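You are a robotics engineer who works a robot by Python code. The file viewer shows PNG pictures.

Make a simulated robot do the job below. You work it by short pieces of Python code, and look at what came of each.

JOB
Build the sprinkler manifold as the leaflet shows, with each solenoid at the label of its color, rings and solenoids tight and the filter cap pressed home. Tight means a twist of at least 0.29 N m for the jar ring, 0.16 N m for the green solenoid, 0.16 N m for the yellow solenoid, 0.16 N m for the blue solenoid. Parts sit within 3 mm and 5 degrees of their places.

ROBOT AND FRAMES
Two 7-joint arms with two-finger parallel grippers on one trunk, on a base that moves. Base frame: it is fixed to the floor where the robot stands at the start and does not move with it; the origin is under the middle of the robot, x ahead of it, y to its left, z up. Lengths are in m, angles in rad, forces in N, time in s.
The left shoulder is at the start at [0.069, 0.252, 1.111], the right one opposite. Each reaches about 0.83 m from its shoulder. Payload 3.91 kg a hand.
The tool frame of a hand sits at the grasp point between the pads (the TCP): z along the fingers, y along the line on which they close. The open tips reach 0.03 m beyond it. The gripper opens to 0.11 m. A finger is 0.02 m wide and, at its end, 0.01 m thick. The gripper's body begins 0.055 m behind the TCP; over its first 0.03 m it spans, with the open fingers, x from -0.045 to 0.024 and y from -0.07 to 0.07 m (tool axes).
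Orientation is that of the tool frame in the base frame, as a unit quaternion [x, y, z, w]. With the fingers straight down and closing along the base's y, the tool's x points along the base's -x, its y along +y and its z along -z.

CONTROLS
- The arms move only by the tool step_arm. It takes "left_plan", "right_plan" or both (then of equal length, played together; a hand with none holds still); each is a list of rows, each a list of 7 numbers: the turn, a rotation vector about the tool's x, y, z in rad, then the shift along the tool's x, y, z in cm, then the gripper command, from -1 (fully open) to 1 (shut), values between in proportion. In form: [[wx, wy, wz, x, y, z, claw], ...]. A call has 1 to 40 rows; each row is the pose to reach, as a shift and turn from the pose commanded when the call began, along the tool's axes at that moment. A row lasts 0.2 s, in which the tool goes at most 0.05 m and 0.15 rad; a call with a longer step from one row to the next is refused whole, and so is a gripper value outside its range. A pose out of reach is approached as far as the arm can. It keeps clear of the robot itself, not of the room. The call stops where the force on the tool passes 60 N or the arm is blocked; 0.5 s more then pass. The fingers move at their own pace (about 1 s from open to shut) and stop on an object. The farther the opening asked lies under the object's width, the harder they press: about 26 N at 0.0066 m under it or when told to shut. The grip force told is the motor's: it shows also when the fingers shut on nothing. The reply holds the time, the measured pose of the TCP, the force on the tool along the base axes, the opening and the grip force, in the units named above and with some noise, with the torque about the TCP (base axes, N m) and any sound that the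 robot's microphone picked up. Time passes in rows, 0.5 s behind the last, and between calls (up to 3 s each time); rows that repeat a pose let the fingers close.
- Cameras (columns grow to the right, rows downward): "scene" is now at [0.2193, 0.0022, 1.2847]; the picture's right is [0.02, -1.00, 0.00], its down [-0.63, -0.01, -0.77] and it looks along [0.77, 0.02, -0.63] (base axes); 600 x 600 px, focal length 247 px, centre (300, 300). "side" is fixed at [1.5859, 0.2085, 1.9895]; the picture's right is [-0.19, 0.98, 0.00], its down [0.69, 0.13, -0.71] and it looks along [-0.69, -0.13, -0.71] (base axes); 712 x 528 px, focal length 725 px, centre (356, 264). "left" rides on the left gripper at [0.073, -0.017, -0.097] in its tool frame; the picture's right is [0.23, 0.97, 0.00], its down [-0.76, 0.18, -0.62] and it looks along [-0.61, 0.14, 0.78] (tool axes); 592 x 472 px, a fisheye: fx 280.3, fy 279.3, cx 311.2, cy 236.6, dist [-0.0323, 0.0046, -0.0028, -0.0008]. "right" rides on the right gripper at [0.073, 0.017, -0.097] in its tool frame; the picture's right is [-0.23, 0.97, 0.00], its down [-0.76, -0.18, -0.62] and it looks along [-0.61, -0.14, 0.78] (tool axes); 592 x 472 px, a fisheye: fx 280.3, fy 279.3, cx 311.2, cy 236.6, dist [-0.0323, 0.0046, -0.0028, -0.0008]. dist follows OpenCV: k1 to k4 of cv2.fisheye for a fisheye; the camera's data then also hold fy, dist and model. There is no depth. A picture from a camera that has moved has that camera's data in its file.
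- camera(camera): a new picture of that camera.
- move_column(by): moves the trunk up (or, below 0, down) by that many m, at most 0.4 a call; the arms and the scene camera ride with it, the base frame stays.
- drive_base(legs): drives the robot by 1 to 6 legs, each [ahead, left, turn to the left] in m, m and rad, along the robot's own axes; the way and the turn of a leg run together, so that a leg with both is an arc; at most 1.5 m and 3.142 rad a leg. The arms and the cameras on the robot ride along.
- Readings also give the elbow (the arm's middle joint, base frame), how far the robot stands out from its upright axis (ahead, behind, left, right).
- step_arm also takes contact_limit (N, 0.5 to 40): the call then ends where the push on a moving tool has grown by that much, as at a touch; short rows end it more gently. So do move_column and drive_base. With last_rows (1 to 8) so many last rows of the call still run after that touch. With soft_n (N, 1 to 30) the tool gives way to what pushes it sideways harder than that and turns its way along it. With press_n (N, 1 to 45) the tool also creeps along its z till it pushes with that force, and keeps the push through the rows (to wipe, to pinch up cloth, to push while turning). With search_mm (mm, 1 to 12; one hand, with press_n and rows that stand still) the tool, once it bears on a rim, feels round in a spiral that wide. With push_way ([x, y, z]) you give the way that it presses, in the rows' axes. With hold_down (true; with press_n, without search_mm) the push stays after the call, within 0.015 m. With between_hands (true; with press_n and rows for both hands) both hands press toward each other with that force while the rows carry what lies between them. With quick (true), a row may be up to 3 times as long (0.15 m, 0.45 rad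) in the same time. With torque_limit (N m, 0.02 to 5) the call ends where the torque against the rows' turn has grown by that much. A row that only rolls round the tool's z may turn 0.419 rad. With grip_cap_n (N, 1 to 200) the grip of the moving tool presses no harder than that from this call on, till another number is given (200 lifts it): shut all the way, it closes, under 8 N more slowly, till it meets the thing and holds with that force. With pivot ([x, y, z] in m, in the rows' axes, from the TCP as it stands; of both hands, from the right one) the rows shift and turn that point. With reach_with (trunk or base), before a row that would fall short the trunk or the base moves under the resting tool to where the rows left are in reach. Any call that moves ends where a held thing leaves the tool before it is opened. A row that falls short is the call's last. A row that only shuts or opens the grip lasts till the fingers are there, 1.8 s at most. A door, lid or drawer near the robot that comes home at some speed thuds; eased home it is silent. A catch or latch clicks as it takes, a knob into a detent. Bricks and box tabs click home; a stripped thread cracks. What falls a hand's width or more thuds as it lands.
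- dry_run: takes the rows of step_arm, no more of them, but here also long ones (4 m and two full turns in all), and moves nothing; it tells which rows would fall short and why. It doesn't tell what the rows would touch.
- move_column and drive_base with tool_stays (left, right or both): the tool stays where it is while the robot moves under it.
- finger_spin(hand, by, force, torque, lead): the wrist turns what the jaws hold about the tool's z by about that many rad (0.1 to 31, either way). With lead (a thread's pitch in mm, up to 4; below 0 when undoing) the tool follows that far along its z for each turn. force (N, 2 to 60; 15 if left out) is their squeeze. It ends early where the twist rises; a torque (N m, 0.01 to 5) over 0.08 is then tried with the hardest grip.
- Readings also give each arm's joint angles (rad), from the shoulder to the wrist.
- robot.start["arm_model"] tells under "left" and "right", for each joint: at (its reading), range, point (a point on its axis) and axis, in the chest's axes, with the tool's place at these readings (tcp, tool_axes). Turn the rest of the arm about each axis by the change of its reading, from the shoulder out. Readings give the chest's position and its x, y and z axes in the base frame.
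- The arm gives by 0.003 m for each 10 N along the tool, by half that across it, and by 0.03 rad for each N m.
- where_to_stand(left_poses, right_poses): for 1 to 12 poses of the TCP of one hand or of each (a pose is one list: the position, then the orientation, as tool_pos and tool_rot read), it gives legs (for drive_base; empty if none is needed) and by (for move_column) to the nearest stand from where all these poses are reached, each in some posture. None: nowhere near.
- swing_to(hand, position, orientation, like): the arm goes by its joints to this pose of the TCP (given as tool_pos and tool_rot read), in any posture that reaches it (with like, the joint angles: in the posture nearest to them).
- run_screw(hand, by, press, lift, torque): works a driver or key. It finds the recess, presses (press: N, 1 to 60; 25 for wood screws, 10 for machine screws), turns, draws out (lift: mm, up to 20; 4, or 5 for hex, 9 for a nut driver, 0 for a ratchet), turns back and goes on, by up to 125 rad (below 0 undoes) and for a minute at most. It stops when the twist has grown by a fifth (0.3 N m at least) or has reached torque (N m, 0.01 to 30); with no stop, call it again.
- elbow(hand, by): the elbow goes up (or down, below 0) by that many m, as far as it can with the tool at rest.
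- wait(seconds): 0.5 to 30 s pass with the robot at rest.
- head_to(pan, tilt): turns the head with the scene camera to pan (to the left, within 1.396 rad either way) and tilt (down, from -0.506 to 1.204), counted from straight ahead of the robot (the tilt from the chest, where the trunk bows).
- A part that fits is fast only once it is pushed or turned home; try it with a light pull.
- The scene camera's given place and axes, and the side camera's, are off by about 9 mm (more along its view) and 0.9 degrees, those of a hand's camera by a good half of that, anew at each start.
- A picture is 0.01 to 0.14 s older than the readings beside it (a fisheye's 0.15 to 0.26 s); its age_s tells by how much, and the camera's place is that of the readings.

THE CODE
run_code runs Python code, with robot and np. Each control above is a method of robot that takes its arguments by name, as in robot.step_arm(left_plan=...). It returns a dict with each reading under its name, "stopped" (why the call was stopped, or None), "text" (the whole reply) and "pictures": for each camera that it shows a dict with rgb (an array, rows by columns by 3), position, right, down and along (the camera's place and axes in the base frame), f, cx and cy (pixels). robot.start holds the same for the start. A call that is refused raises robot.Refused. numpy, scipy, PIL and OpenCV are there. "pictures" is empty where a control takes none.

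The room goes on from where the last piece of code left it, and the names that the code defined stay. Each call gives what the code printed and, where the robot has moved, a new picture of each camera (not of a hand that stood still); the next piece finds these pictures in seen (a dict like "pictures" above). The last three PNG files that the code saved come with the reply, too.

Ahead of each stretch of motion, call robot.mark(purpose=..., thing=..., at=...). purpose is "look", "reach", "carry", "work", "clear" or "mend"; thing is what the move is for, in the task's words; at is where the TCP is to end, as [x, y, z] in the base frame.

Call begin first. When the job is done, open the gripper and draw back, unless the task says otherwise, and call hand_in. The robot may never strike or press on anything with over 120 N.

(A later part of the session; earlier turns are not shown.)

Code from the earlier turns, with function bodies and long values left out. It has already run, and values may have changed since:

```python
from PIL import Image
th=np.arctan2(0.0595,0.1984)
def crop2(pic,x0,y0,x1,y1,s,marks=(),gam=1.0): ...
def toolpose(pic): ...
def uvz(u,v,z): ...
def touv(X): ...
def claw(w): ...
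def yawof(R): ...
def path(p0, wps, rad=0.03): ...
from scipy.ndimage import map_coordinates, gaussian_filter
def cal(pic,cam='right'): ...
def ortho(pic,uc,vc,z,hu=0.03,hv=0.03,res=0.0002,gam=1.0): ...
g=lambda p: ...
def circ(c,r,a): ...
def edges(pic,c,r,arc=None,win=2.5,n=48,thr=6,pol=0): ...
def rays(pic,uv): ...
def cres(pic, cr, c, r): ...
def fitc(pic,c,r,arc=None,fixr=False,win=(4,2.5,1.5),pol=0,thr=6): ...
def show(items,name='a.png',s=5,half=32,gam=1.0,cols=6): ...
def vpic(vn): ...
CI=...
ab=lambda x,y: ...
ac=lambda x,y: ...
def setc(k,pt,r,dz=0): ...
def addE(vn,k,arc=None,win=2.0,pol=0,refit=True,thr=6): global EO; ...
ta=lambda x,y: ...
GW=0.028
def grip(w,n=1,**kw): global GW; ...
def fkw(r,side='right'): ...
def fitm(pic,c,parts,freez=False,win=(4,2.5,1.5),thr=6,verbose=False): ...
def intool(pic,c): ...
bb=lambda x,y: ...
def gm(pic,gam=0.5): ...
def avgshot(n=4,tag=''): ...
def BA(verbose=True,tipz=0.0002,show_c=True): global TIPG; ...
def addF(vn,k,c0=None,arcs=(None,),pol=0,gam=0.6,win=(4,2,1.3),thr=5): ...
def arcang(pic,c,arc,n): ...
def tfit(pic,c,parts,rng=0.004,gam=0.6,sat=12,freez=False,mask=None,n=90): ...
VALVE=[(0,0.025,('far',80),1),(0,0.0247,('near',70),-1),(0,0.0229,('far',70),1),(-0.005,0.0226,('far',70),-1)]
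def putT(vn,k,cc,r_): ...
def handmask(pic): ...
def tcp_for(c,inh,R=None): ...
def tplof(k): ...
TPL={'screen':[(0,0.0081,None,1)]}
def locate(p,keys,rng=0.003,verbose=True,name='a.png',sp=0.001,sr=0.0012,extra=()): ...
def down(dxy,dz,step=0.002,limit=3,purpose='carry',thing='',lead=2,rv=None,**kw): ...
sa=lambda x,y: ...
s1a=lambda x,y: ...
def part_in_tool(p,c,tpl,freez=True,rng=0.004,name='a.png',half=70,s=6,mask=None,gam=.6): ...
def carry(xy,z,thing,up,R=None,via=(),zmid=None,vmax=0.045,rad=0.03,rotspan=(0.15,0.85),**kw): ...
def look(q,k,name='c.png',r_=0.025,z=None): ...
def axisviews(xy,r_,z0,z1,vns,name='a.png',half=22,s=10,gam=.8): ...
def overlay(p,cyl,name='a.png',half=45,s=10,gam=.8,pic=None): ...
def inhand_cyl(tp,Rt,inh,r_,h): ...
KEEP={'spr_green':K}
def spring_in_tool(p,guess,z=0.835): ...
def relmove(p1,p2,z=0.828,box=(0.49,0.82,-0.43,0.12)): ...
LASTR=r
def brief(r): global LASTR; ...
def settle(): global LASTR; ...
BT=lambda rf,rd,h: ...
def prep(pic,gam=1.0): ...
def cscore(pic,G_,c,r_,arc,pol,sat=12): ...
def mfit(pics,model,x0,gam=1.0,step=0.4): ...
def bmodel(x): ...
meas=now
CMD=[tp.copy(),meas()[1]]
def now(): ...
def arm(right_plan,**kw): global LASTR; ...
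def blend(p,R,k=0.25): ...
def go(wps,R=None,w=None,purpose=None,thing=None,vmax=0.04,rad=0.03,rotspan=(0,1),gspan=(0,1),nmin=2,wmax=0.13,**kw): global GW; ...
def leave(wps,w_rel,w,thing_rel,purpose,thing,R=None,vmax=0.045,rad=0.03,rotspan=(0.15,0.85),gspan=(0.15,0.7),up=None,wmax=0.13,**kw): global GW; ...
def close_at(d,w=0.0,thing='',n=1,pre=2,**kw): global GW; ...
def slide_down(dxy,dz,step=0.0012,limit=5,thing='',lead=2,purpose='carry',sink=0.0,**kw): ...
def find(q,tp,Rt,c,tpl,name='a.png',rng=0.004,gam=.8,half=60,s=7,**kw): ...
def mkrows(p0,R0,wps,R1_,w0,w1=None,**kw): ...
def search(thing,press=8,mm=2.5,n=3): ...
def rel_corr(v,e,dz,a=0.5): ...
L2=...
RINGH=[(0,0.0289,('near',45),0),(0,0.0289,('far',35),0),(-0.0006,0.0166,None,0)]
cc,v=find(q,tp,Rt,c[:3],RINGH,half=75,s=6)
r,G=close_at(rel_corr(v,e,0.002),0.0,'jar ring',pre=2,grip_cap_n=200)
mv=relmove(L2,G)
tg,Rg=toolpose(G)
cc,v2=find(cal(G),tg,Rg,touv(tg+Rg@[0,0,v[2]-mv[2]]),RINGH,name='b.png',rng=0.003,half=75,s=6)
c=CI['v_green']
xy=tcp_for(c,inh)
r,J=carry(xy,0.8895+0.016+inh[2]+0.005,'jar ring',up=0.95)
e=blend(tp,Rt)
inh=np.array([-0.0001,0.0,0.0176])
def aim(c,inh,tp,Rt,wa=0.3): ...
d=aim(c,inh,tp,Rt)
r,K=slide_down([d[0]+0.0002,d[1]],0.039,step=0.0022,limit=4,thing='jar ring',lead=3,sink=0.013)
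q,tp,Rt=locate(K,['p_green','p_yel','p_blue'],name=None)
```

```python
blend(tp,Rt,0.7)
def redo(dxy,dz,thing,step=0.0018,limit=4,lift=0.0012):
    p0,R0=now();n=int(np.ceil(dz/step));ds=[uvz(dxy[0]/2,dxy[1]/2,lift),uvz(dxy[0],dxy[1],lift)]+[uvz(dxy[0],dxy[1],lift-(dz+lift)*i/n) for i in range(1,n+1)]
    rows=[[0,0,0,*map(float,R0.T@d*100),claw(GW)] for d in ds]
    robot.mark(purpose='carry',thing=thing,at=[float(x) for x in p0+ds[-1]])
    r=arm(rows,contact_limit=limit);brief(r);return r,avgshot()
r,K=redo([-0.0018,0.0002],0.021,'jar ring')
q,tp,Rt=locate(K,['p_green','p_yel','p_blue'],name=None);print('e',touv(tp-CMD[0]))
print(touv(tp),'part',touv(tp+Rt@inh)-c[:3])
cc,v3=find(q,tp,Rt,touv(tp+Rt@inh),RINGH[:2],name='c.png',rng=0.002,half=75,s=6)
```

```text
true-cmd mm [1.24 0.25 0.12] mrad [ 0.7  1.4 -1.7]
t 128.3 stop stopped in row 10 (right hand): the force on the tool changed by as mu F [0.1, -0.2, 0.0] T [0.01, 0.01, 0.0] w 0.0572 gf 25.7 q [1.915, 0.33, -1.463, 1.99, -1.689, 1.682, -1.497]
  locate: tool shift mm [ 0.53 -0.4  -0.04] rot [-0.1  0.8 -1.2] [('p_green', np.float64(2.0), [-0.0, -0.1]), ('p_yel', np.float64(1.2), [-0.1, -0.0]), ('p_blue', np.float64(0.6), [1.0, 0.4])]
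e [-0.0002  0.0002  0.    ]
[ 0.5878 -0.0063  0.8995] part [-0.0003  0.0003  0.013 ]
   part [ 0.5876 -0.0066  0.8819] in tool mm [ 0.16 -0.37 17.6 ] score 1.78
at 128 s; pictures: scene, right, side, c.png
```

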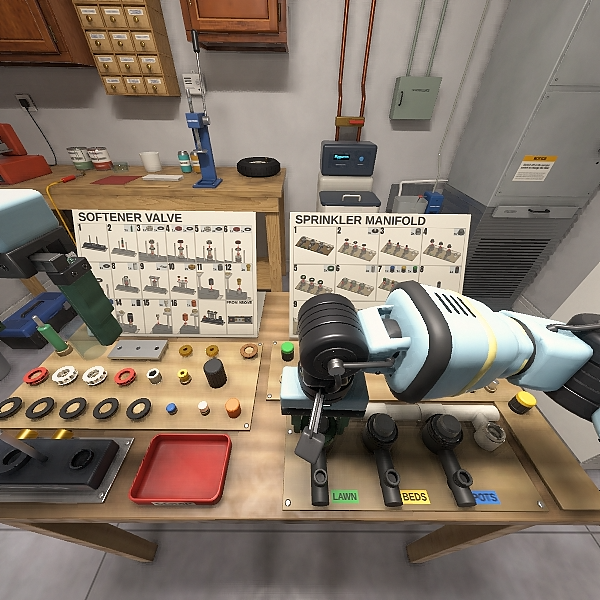

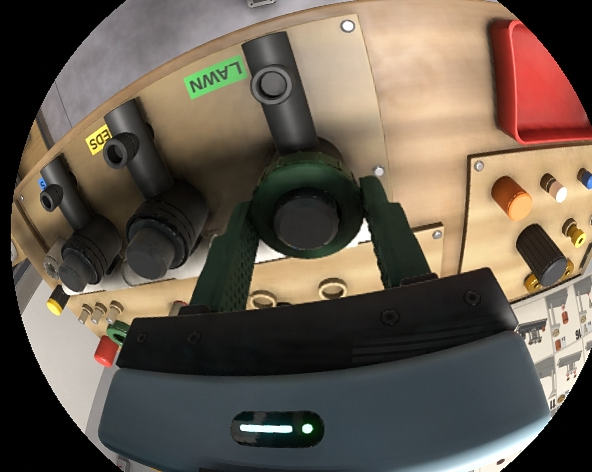

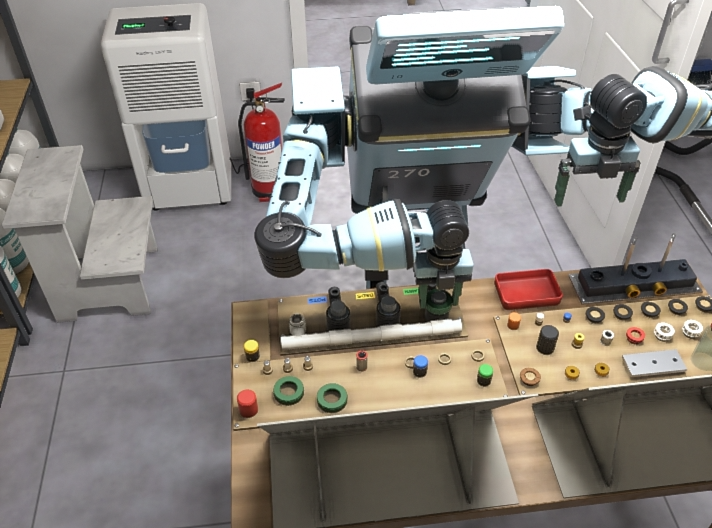

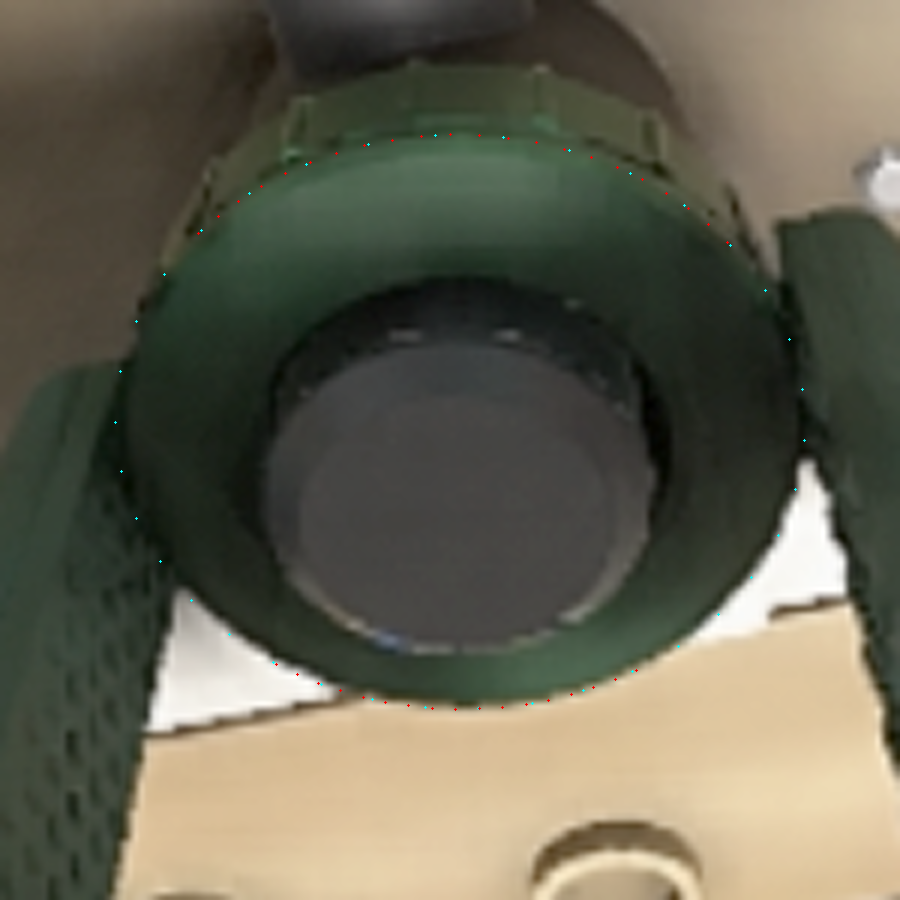

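```python
def roll(ang,thing,step=0.3,**kw):
    n=int(np.ceil(abs(ang)/step));rows=[[0,0,float(ang*i/n),0,0,0,claw(GW)] for i in range(1,n+1)]
    t_=robot.dry_run(right_plan=rows)['text']
    if 'every row is in reach' not in t_: print('DRY:',t_);raise RuntimeError('dry')
    p0,R0=meas();robot.mark(purpose='work',thing=thing,at=[float(x) for x in p0])
    r=arm(rows,**kw);brief(r);p1,R1_=meas();print('   moved',np.round(touv(p1-p0)*1e3,2),'at',touv(p1),'tilt',np.round(R1_[:2,2],4));return r
print(robot.dry_run(right_plan=[[0,0,0.3*i,0,0,0,1] for i in range(1,15)])['text'])
r=roll(4.0,'jar ring',press_n=4,torque_limit=0.2)
print(r['text'][-600:])
```

```text
every row is in reach
t 131.5 stop None F [-4.9, 2.1, 2.8] T [-0.02, 0.04, 0.05] w 0.0572 gf 26.1 q [1.677, 0.279, -1.225, 1.993, -1.845, 1.92, 2.459]
   moved [-1.26 -0.42 -1.32] at [ 0.5859 -0.0064  0.8981] tilt [-0.0044  0.0016]
-0.002, 0.0]
right_ft_force: [-4.9, 2.1, 2.8]
right_torque: [-0.02, 0.04, 0.05]
right_grip_width: 0.0572
right_gripper_force: 26.1
right_joint angles: [1.677, 0.279, -1.225, 1.993, -1.845, 1.92, 2.459]
right_elbow: [0.6262, -0.1235, 0.9903]
right joints allow a turn about the tool's z of: [0.524, -5.411]
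trunk travel left (down, up): [-0.373, 0.142]
robot x, y, heading: [0.177, 0.0753, 0.29]
stands out: [0.459, 0.301, 0.582, 0.382]
chest position: [0.2264, 0.0869, 1.1187]
chest axes: [[0.837, 0.2501, -0.4867], [-0.2865, 0.9581, -0.0003], [0.4662, 0.1397, 0.8736]]
head pan, tilt: [0.023, 0.688]
at 132 s; pictures: scene, right, side
```

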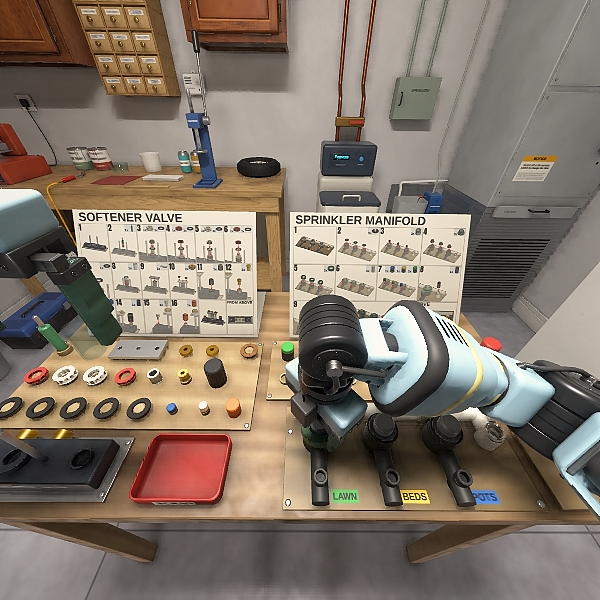

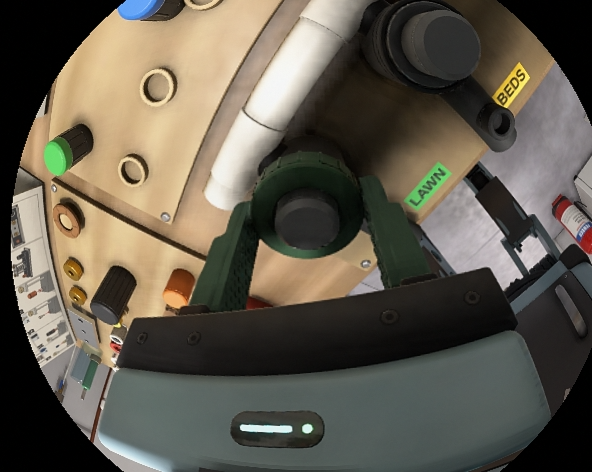

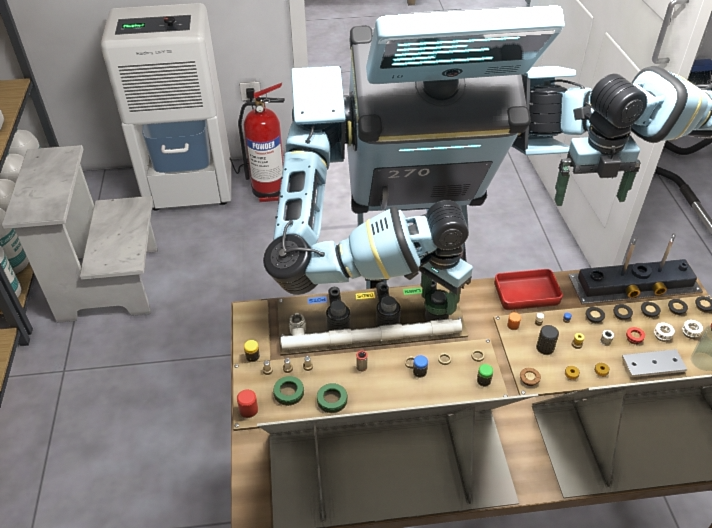

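```python
K2=avgshot()
a=crop2(K,235,135,385,275,5,gam=.6);b=crop2(K2,235,135,385,275,5,gam=.6);Image.fromarray(np.hstack([a,b])).save('a.png')
for p_ in(K,K2):
    col=p_['rgb'][140:270,303:310].astype(float).mean(1);gy=np.abs(np.gradient(gaussian_filter(col,(0.6,0)),axis=0)).sum(1)
    pk=[(i+140+round(0.5*(gy[i-1]-gy[i+1])/(gy[i-1]-2*gy[i]+gy[i+1]),2),int(gy[i])) for i in range(1,len(gy)-1) if gy[i]>gy[i-1] and gy[i]>=gy[i+1] and gy[i]>8];print(pk)
q2,tp2,Rt2=locate(K2,['p_yel',('solg',[(0,0.0138,None,0)])],name='b.png');print(touv(tp2),touv(tp))
```

```text
[(np.float64(142.2), 10), (np.float64(147.17), 13), (np.float64(151.14), 19), (np.float64(159.49), 11), (np.float64(163.3), 24), (np.float64(165.67), 15), (np.float64(173.41), 10), (np.float64(176.04), 8), (np.float64(178.27), 8), (np.float64(181.56), 15), (np.float64(186.28), 12), (np.float64(197.69), 15), (np.float64(249.86), 24), (np.float64(258.65), 158), (np.float64(261.81), 12)]
[(np.float64(151.14), 26), (np.float64(166.01), 22), (np.float64(188.35), 8), (np.float64(197.78), 28), (np.float64(206.78), 17), (np.float64(249.39), 32), (np.float64(258.53), 82)]
  locate: tool shift mm [ 2.76 -0.18  1.13] rot [ 0.1 -1.7  1.9] [('p_yel', np.float64(0.4), [-0.0, 0.2]), ('solg', np.float64(0.9), [-0.2, -0.3])]
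[ 0.5887 -0.0067  0.8985] [ 0.5878 -0.0063  0.8995]
at 132 s; pictures: a.png, b.png
```

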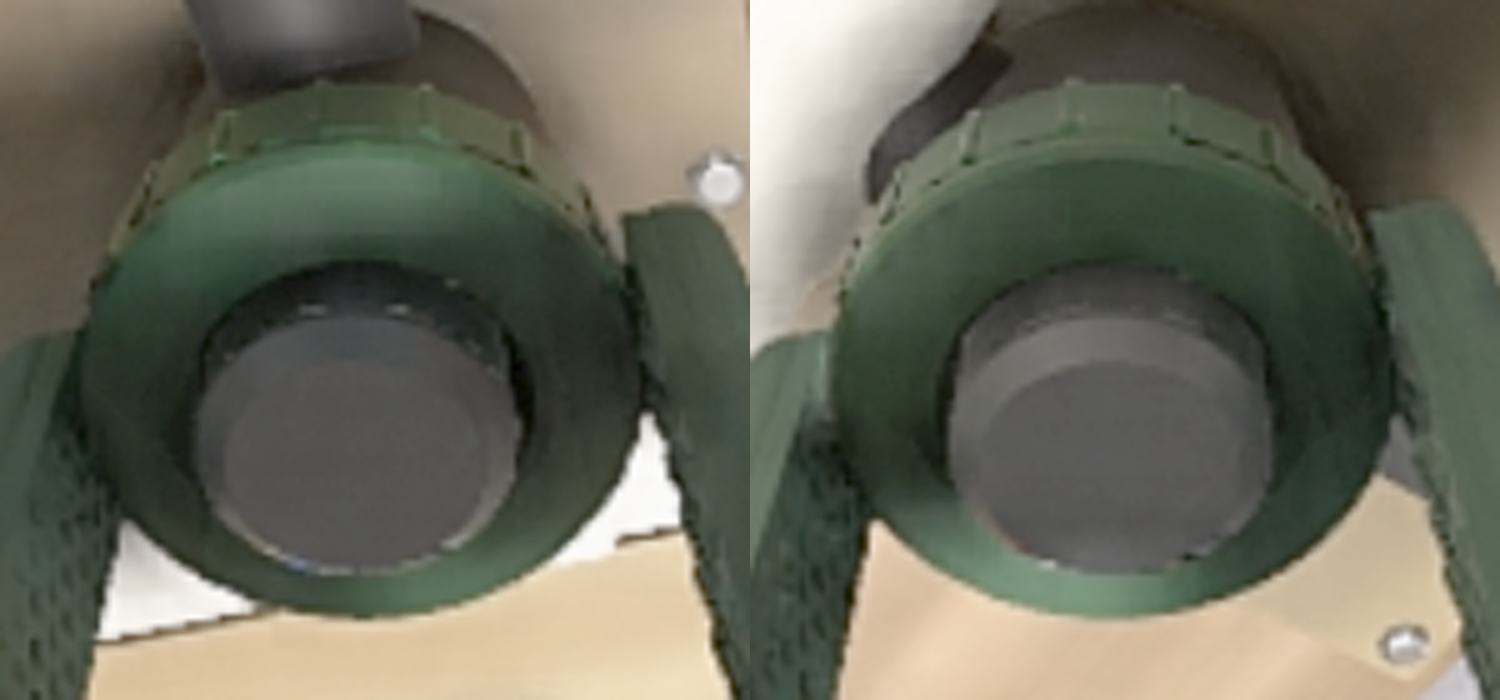

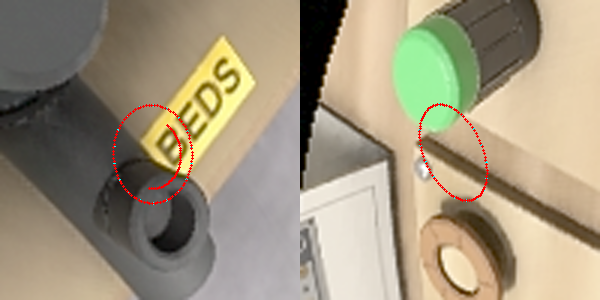

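```python
r,K2=settle();brief(r)
SOLT=[(0,0.0138,('far',80),0),(0,0.0125,('near',70),-1)]
q2,tp2,Rt2=locate(K2,['p_yel',('v_yel',[(0,0.025,('near',50),-1),(0.0207,0.0124,None,-1)]),('solg',SOLT)],name='b.png');print(touv(tp2),touv(tp),touv(meas()[0]))
a=crop2(K,235,135,385,275,5,gam=.6);b=crop2(K2,235,135,385,275,5,gam=.6);Image.fromarray(np.hstack([a,b])).save('a.png')
for p_ in(K,K2):
    t_,R_=toolpose(p_);cc,it,sc0=tfit(cal(p_),touv(t_+R_@[0,0,0.0098]),[(0,0.0124,('near',60),0),(0,0.0130,('far',40),0),(-0.0025,0.0148,('near',50),0)],rng=0.002);print(intool(p_,cc),sc0)
```

```text
t 132.0 stop None F [-6.3, 1.9, 2.6] T [0.01, 0.01, 0.03] w 0.0572 gf 25.9 q [1.677, 0.279, -1.225, 1.993, -1.845, 1.92, 2.459]
  locate: tool shift mm [ 3.75  1.54 -2.61] rot [0.1 0.3 0.1] [('p_yel', np.float64(1.0), [5.9, -0.3]), ('v_yel', np.float64(0.5), [-0.4, 0.5]), ('solg', np.float64(1.7), [0.0, -0.1])]
[ 0.5897 -0.005   0.8948] [ 0.5878 -0.0063  0.8995] [ 0.5859 -0.0064  0.8981]
[-0.001  -0.0008  0.0098] 0.776417984677762
[-0.0016 -0.0005  0.0098] 0.838207212557083
at 132 s; pictures: scene, side, b.png, a.png
```

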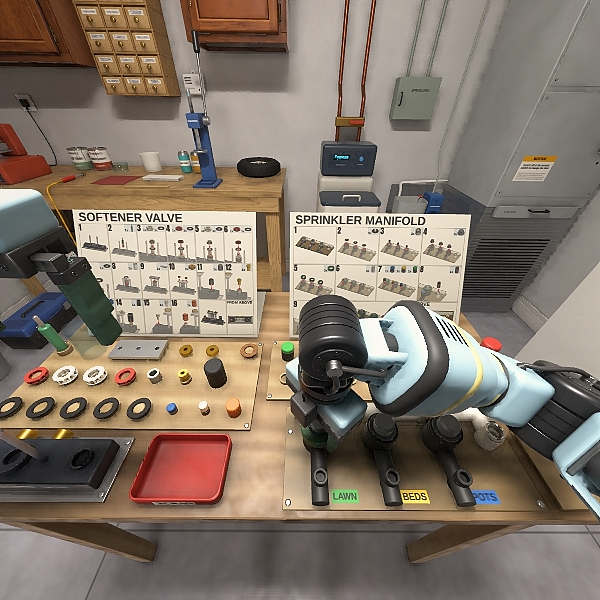

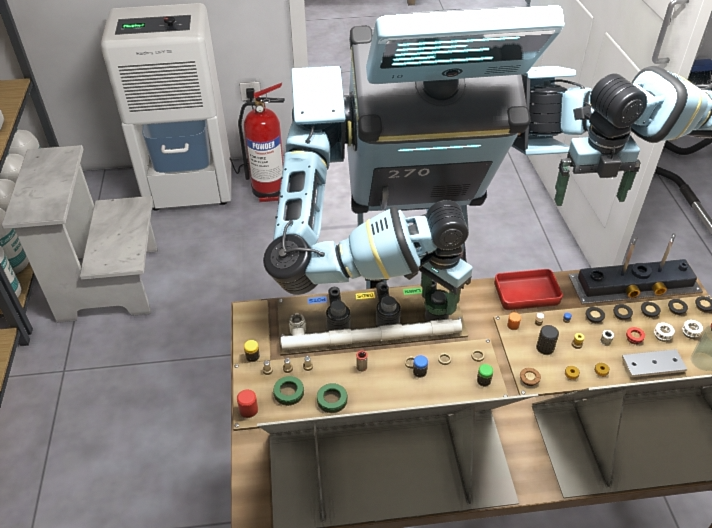

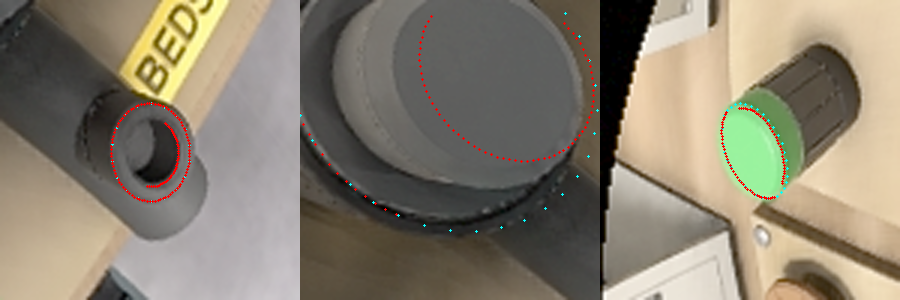

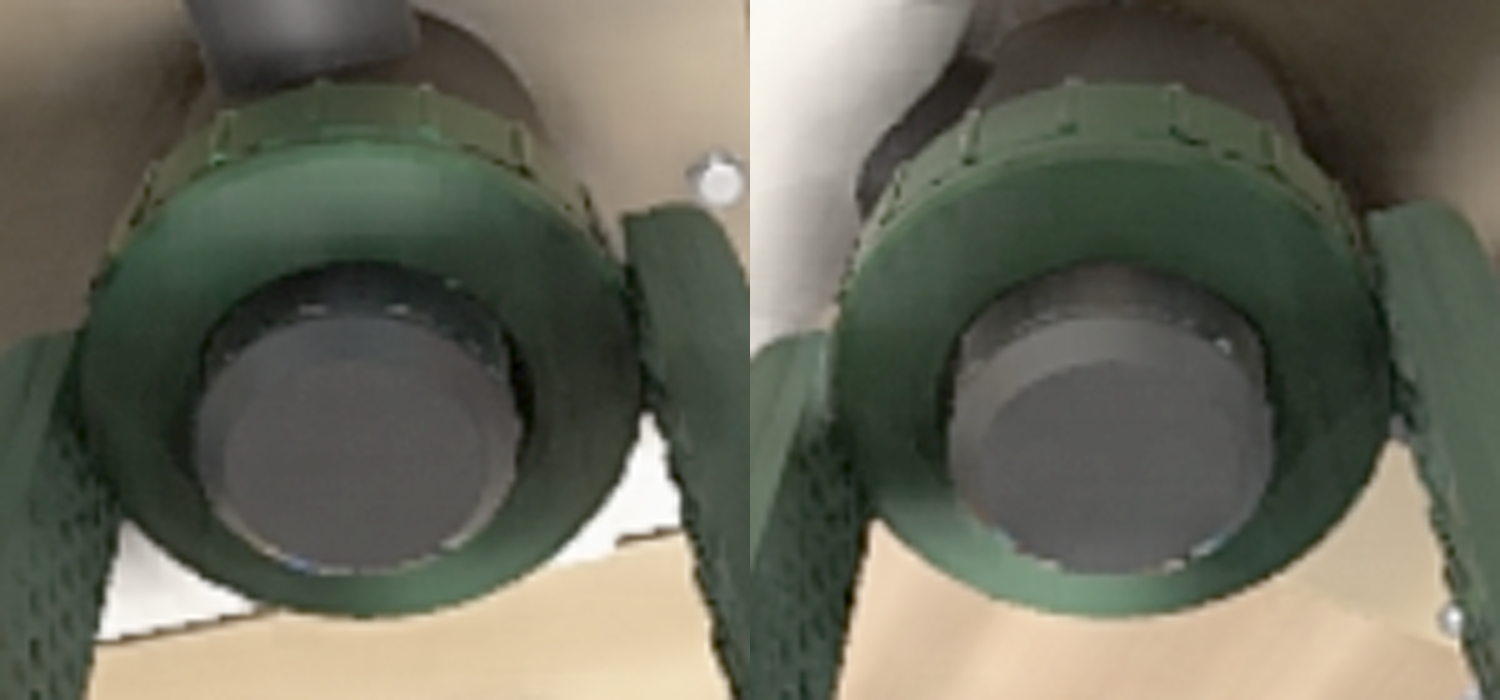

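```python
def spin(by,thing,torque,lead,force=15):
    global LASTR,GW
    p0,R0=meas();robot.mark(purpose='work',thing=thing,at=[float(x) for x in p0])
    r=robot.finger_spin(hand='right',by=by,force=force,torque=torque,lead=lead);brief(r);print(r['stopped'])
    CMD[0],CMD[1]=meas();GW=r['right_grip_width'];print('   moved',np.round(touv(CMD[0]-p0)*1e3,2),'at',touv(CMD[0]),'yaw',round(yawof(CMD[1])-th,2),'tilt',np.round(CMD[1][:2,2],4),'elbow',r['right_elbow']);return r
r=spin(14,'jar ring',0.38,2.0)
```

```text
t 185.6 stop None F [-0.5, -0.2, 0.9] T [-0.01, 0.0, 0.0] w 0.0722 gf 0.1 q [1.773, 0.311, -1.344, 1.984, -1.78, 1.803, 0.78]
    ['fingers rolled: 13.998', 'strokes: 6']
None
   moved [ 1.24  0.01 -6.29] at [ 0.5871 -0.0064  0.8918] yaw -2.3 tilt [-0.0083 -0.0035] elbow [0.6346, -0.1303, 1.0175]
at 186 s; pictures: scene, right, side
```

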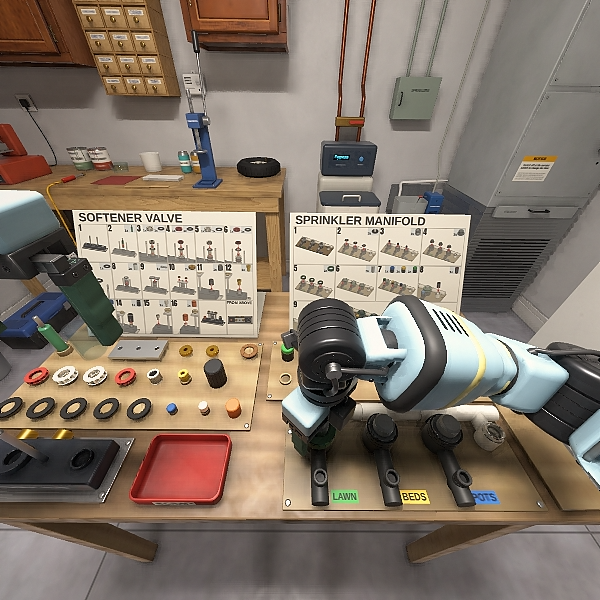

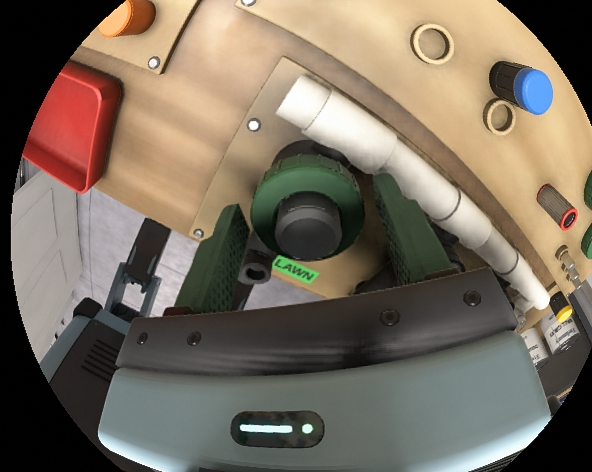

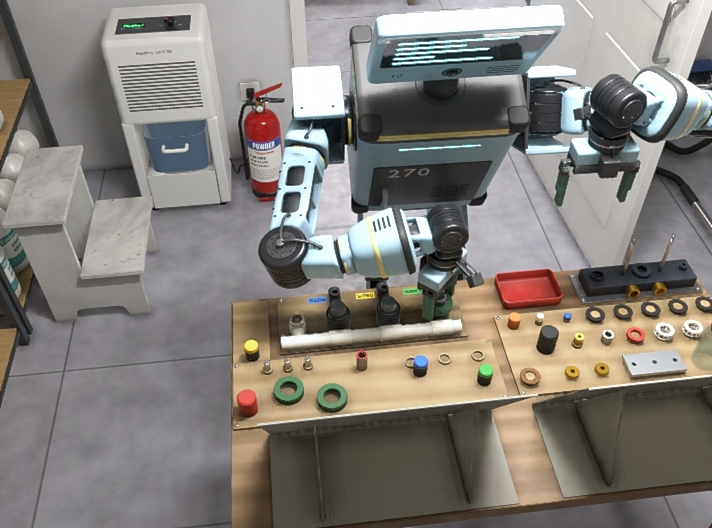

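```python
K3=avgshot()
b=crop2(K3,235,135,385,275,5,gam=.6);a=crop2(K,235,135,385,275,5,gam=.6);Image.fromarray(np.hstack([a,b])).save('a.png')
# register the wooden nests and screws as landmarks
qb,_,_=locate(KEEP['b1'],['ring1o','screen','ring2o','ring3o'],name=None,verbose=False)
qg,_,_=locate(KEEP['ring_green'],['p_green','p_yel','p_blue'],name=None,verbose=False)
WOOD=[(0,0.0133,('far',75),0),(0,0.0130,('near',70),-1),(0,0.0103,('far',70),1)]
for k,g0 in[('w1',[0.702,0.057]),('w2',[0.704,-0.011]),('w3',[0.707,-0.0795])]:
    ps=[qb,qg] if k!='w2' else [qg,vpic('D')]
    for p_ in ps:
        cc,it,s_=tfit(p_,[*g0,0.8305],WOOD,rng=0.005,gam=1);print(k,cc,s_)
    CI[k]=[*tfit(ps[0],[*g0,0.8305],WOOD,rng=0.005,gam=1)[0],0.0133];TPL[k]=WOOD
for k,p_ in[('solb',qb),('solg',qb)]:
    cc,it,s_=tfit(p_,CI[k][:3],SOLT,gam=1);print(k,cc,s_);CI[k][:3]=list(cc);TPL[k]=SOLT
q3,tp3,Rt3=locate(K3,['w2','w3','solb','screen'],name='b.png');print(touv(tp3))
c=CI['v_green']
def zscan(pic,c,parts,zs,gam=.6):
    G_=prep(pic,gam);sc_=[sum(cscore(pic,G_,[c[0],c[1],z_+p[0]],p[1],p[2],p[3]) for p in parts) for z_ in zs];return zs[int(np.argmax(sc_))],max(sc_)
print('ring top',zscan(q3,c,[(0,0.0289,('near',60),0),(0,0.0289,('far',45),0)],np.arange(0.868,0.886,0.0002)))
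print('dome top',zscan(q3,c,[(0,0.0124,('near',60),0),(0,0.0130,('far',40),0),(-0.0025,0.0148,('near',50),0)],np.arange(0.884,0.895,0.0002)))
print('before: ring',zscan(q,c,[(0,0.0289,('near',60),0),(0,0.0289,('far',45),0)],np.arange(0.868,0.886,0.0002)),zscan(q,c,[(0,0.0124,('near',60),0),(0,0.0130,('far',40),0),(-0.0025,0.0148,('near',50),0)],np.arange(0.884,0.895,0.0002)))
```

```text
w1 [0.7025 0.0577 0.8305] 2.2525028128089053
w1 [0.708  0.0528 0.8305] 0.08802713383367289
w2 [ 0.7069 -0.0114  0.8305] 2.4274405745181578
w2 [ 0.7051 -0.0103  0.8305] 1.8558892317341587
w3 [ 0.7067 -0.0796  0.8305] 2.0103715801628996
w3 [ 0.7084 -0.0799  0.8305] 2.3800772357578444
solb [ 0.73   -0.0666  0.86  ] 1.401205971515727
solg [0.7642 0.0585 0.86  ] 1.6524457945348063
  locate: tool shift mm [ 4.43 -1.05 -1.2 ] rot [ 1.5 -0.8  0.5] [('w2', np.float64(2.4), [0.3, -2.2]), ('w3', np.float64(2.3), [-1.8, -0.1]), ('solb', np.float64(1.5), [0.3, 0.8]), ('screen', np.float64(2.6), [-0.6, -0.0])]
[ 0.5903 -0.0065  0.8917]
ring top (np.float64(0.8743999999999993), np.float64(0.787382415032249))
dome top (np.float64(0.8911999999999992), np.float64(0.8670002256232134))
before: ring (np.float64(0.8809999999999986), np.float64(1.0090929068863543)) (np.float64(0.8905999999999993), np.float64(0.6418561328112486))
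at 186 s; pictures: a.png, b.png
```

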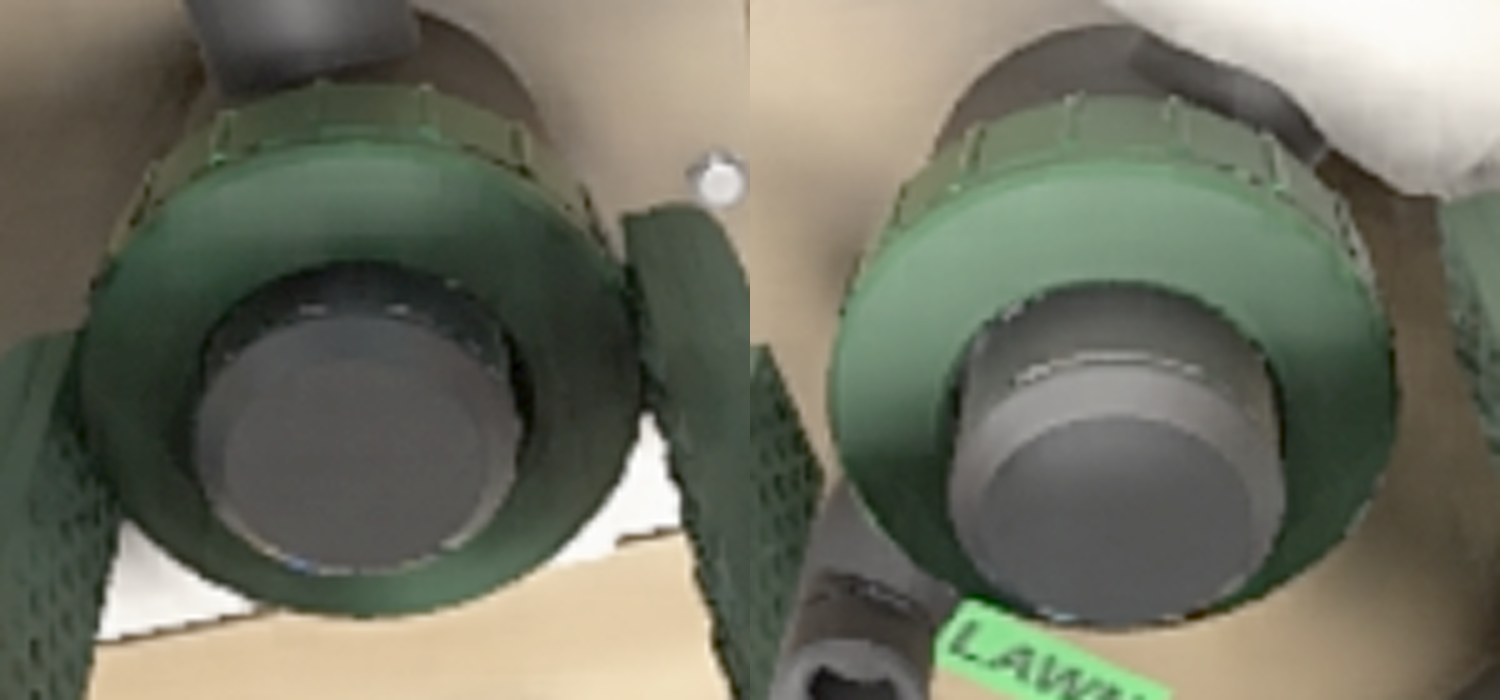

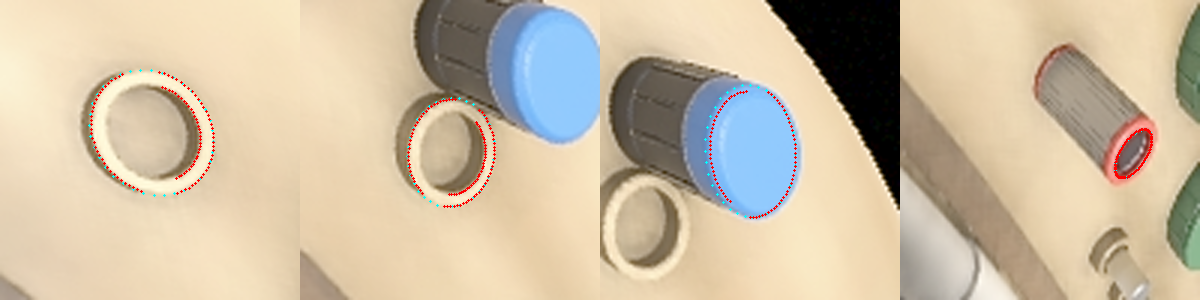

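```python
r=spin(6,'jar ring',0.38,2.5)
print(r['text'][-500:])
```

```text
t 208.5 stop the twist at the wrist rose to the torque asked for F [-0.3, -0.2, -0.1] T [-0.01, 0.01, 0.0] w 0.0729 gf 0.0 q [1.82, 0.325, -1.395, 1.993, -1.758, 1.749, -0.201]
    ['fingers rolled: 1.972', 'strokes: 4', 'stopped: the twist at the wrist rose to the torque asked for']
the twist at the wrist rose to the torque asked for
   moved [-0.3  -0.62 -0.87] at [ 0.5868 -0.007   0.891 ] yaw -1.31 tilt [-0.0013  0.0025] elbow [0.639, -0.1293, 1.0312]
force: 0.0
right_joint angles: [1.82, 0.325, -1.395, 1.993, -1.758, 1.749, -0.201]
right_elbow: [0.639, -0.1293, 1.0312]
trunk travel left (down, up): [-0.374, 0.141]
robot x, y, heading: [0.177, 0.0753, 0.29]
stands out: [0.463, 0.3, 0.581, 0.39]
chest position: [0.228, 0.0867, 1.1179]
chest axes: [[0.8373, 0.2504, -0.486], [-0.2865, 0.9581, 0.0], [0.4656, 0.1392, 0.874]]
head pan, tilt: [0.023, 0.688]
fingers rolled: 1.972
strokes: 4
stopped: the twist at the wrist rose to the torque asked for
at 209 s; pictures: scene, right, side
```

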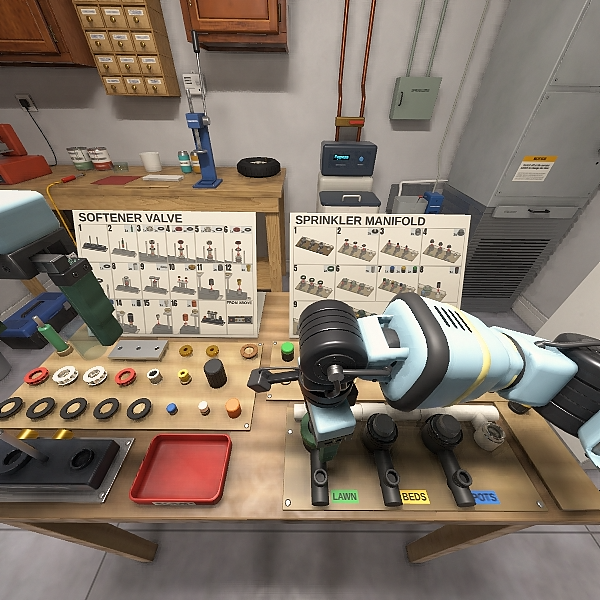

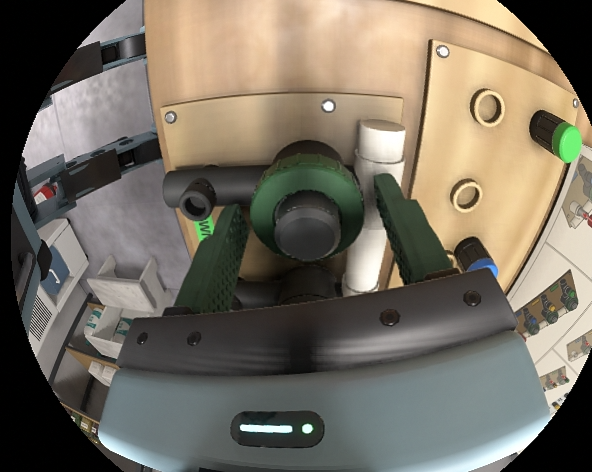

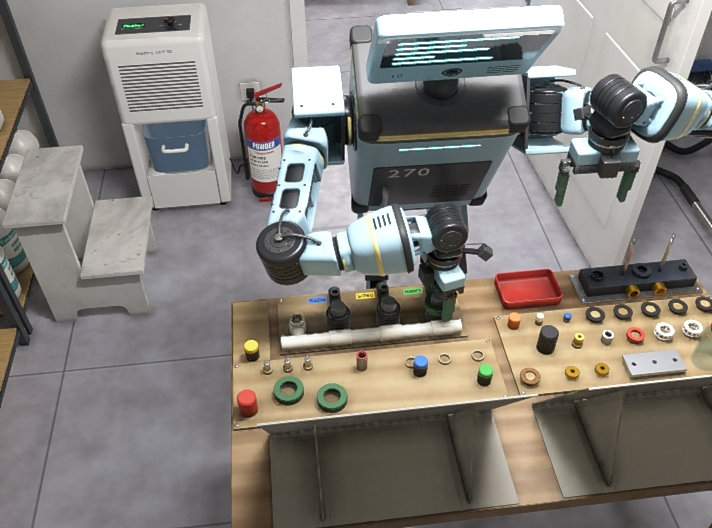

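```python
c=CI['ring2o']
r,L2=leave([[c[0],c[1],0.925],[c[0],c[1],0.861]],GW,GW,'jar ring','reach','jar ring',up=0.945,vmax=0.04,rotspan=(0.12,0.8),wmax=0.145);KEEP['r2']=L2
RL=[(0,0.0289,('near',50),0),(0,0.0289,('far',40),0),(-0.0006,0.0166,None,0)]
q,tp,Rt=locate(L2,[('ring2o',RL),'screen','w3','solb'],name='b.png');e=blend(tp,Rt,0.4)
cc,v=find(q,tp,Rt,c[:3],RINGH,half=75,s=6);print(r['right_elbow'])
```

```text
t 212.9 stop None F [0.2, -0.9, 0.3] T [0.01, 0.02, -0.01] w 0.0729 gf 0.0 q [1.904, 0.695, -1.471, 1.424, -1.696, 1.541, -2.416]
  locate: tool shift mm [ 0.84  0.55 -0.82] rot [-0.5 -1.5 -1. ] [('ring2o', np.float64(1.6), [0.0, 0.3]), ('screen', np.float64(2.7), [0.4, -0.2]), ('w3', np.float64(1.0), [-1.6, -0.6]), ('solb', np.float64(0.4), [-74.1, 1.5])]
   true-cmd mm [ 1.23  0.29 -0.29] mrad [ 0.6  3.3 -0.9]
   part [ 0.7797 -0.2417  0.8422] in tool mm [ 1.04  0.01 18.56] score 1.39
[0.6303, -0.2543, 1.0652]
at 213 s; pictures: scene, right, side, b.png, a.png
```

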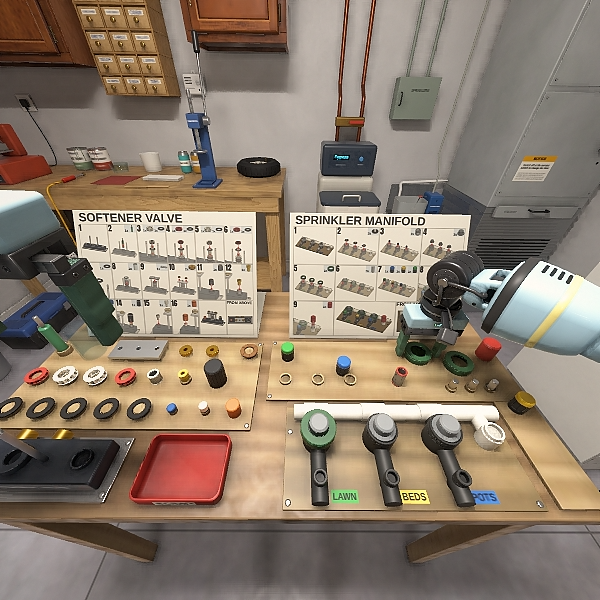

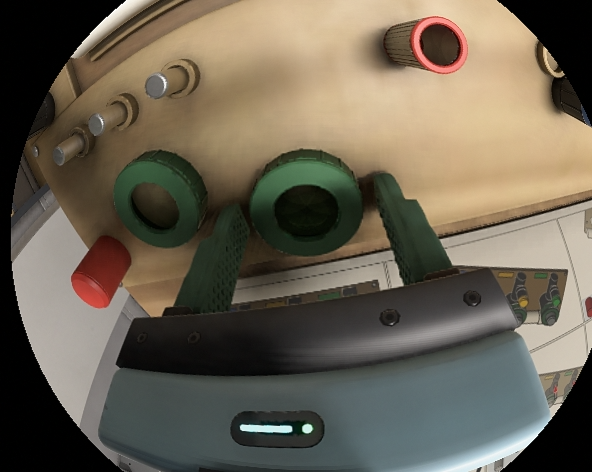

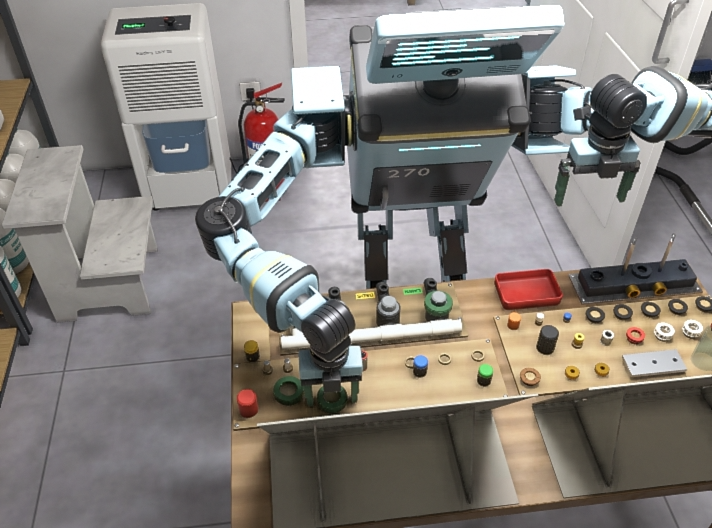

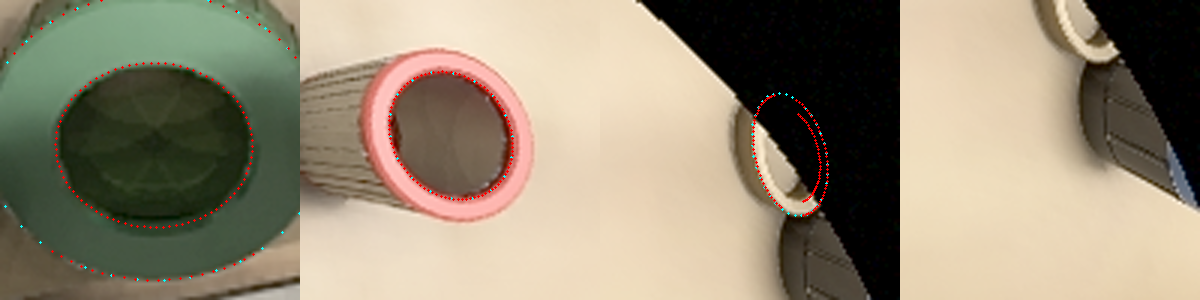

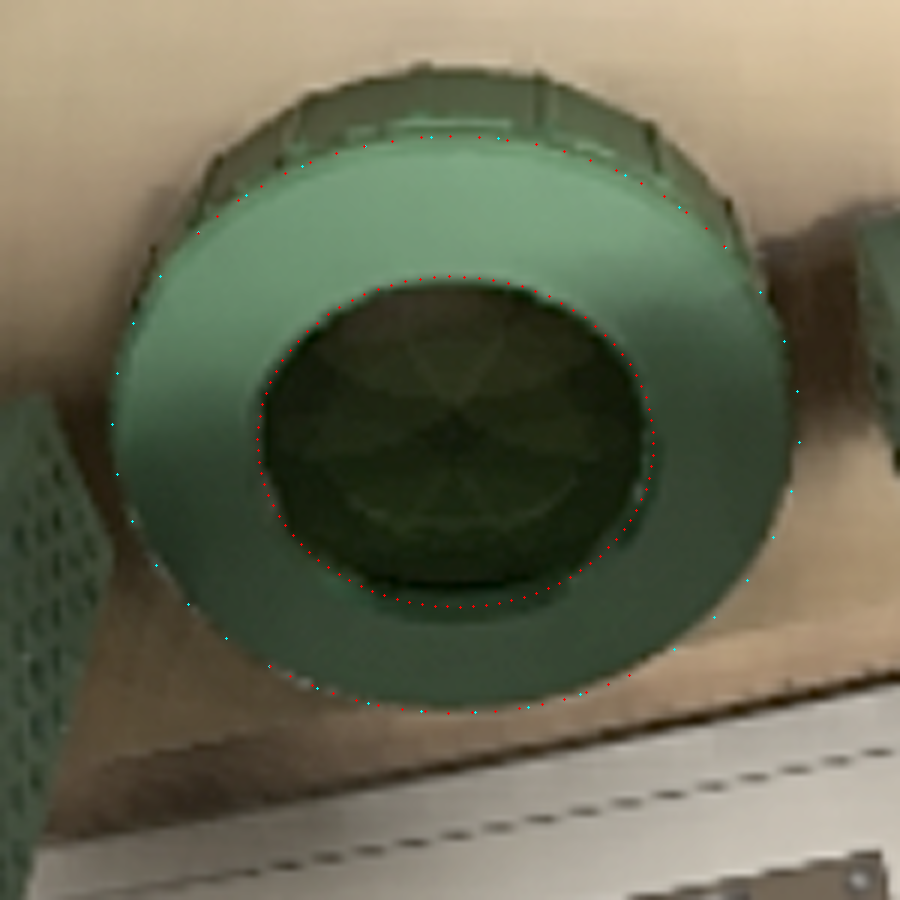

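```python
r,G=close_at([0.001,0,0.0005],0.0,'jar ring',pre=1,grip_cap_n=200)
assert 0.054<r['right_grip_width']<0.062
mv=relmove(L2,G);tg,Rg=toolpose(G)
cc,v2=find(cal(G),tg,Rg,touv(tg+Rg@[0,0,v[2]-mv[2]]),RINGH,name='b.png',rng=0.003,half=75,s=6)
inh=v2.copy();inh[1]=-0.0001;print(inh,v-mv)
c=CI['v_yel'];xy=tcp_for(c,inh)
r,J=carry(xy,0.9+inh[2],'jar ring',up=0.955,rad=0.025,vmax=0.04);KEEP['ring_yel']=J
q,tp,Rt=locate(J,['p_yel','p_green','p_blue','w1','w2']);e=blend(tp,Rt,0.0)
print(touv(tp),'part',touv(tp+Rt@inh)-c[:3],'cmd part',touv(CMD[0]+CMD[1]@inh)-c[:3])
cc,v3=find(q,tp,Rt,touv(tp+Rt@inh),RINGH[:2],name='c.png',rng=0.002,half=75,s=6)
```

```text
t 214.5 stop None F [0.8, 0.0, -0.7] T [0.02, 0.0, 0.0] w 0.0571 gf 26.2 q [1.902, 0.696, -1.471, 1.429, -1.696, 1.541, -2.414]
   relmove [1.05 0.03 0.79] n 112 res 0.2
   part [ 0.7779 -0.2419  0.8427] in tool mm [ 0.08 -0.25 17.77] score 1.39
[ 0.0001 -0.0001  0.0178] [-0.     -0.      0.0178]
t 217.6 stop None F [-0.3, -0.2, -0.3] T [-0.02, 0.0, 0.02] w 0.0571 gf 25.9 q [1.958, 0.66, -1.438, 2.171, -1.614, 1.674, -1.637]
  locate: tool shift mm [ 1.05 -1.49 -0.41] rot [-0.2 -1.  -0.4] [('p_yel', np.float64(2.0), [0.2, -0.1]), ('p_green', np.float64(1.9), [-0.0, 0.0]), ('p_blue', np.float64(1.0), [-0.1, 0.1]), ('w1', np.float64(2.4), [0.1, -0.7]), ('w2', np.float64(2.4), [-1.2, 0.4])]
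   true-cmd mm [-1.07  0.29  1.82] mrad [-0.5  1.2 -1.6]
[ 0.5904 -0.1113  0.9196] part [-0.0011  0.0003  0.0329] cmd part [ 0.     -0.      0.0311]
   part [ 0.5901 -0.1115  0.9018] in tool mm [ 0.28 -0.15 17.77] score 1.79
at 218 s; pictures: scene, right, side, b.png, a.png, c.png
```

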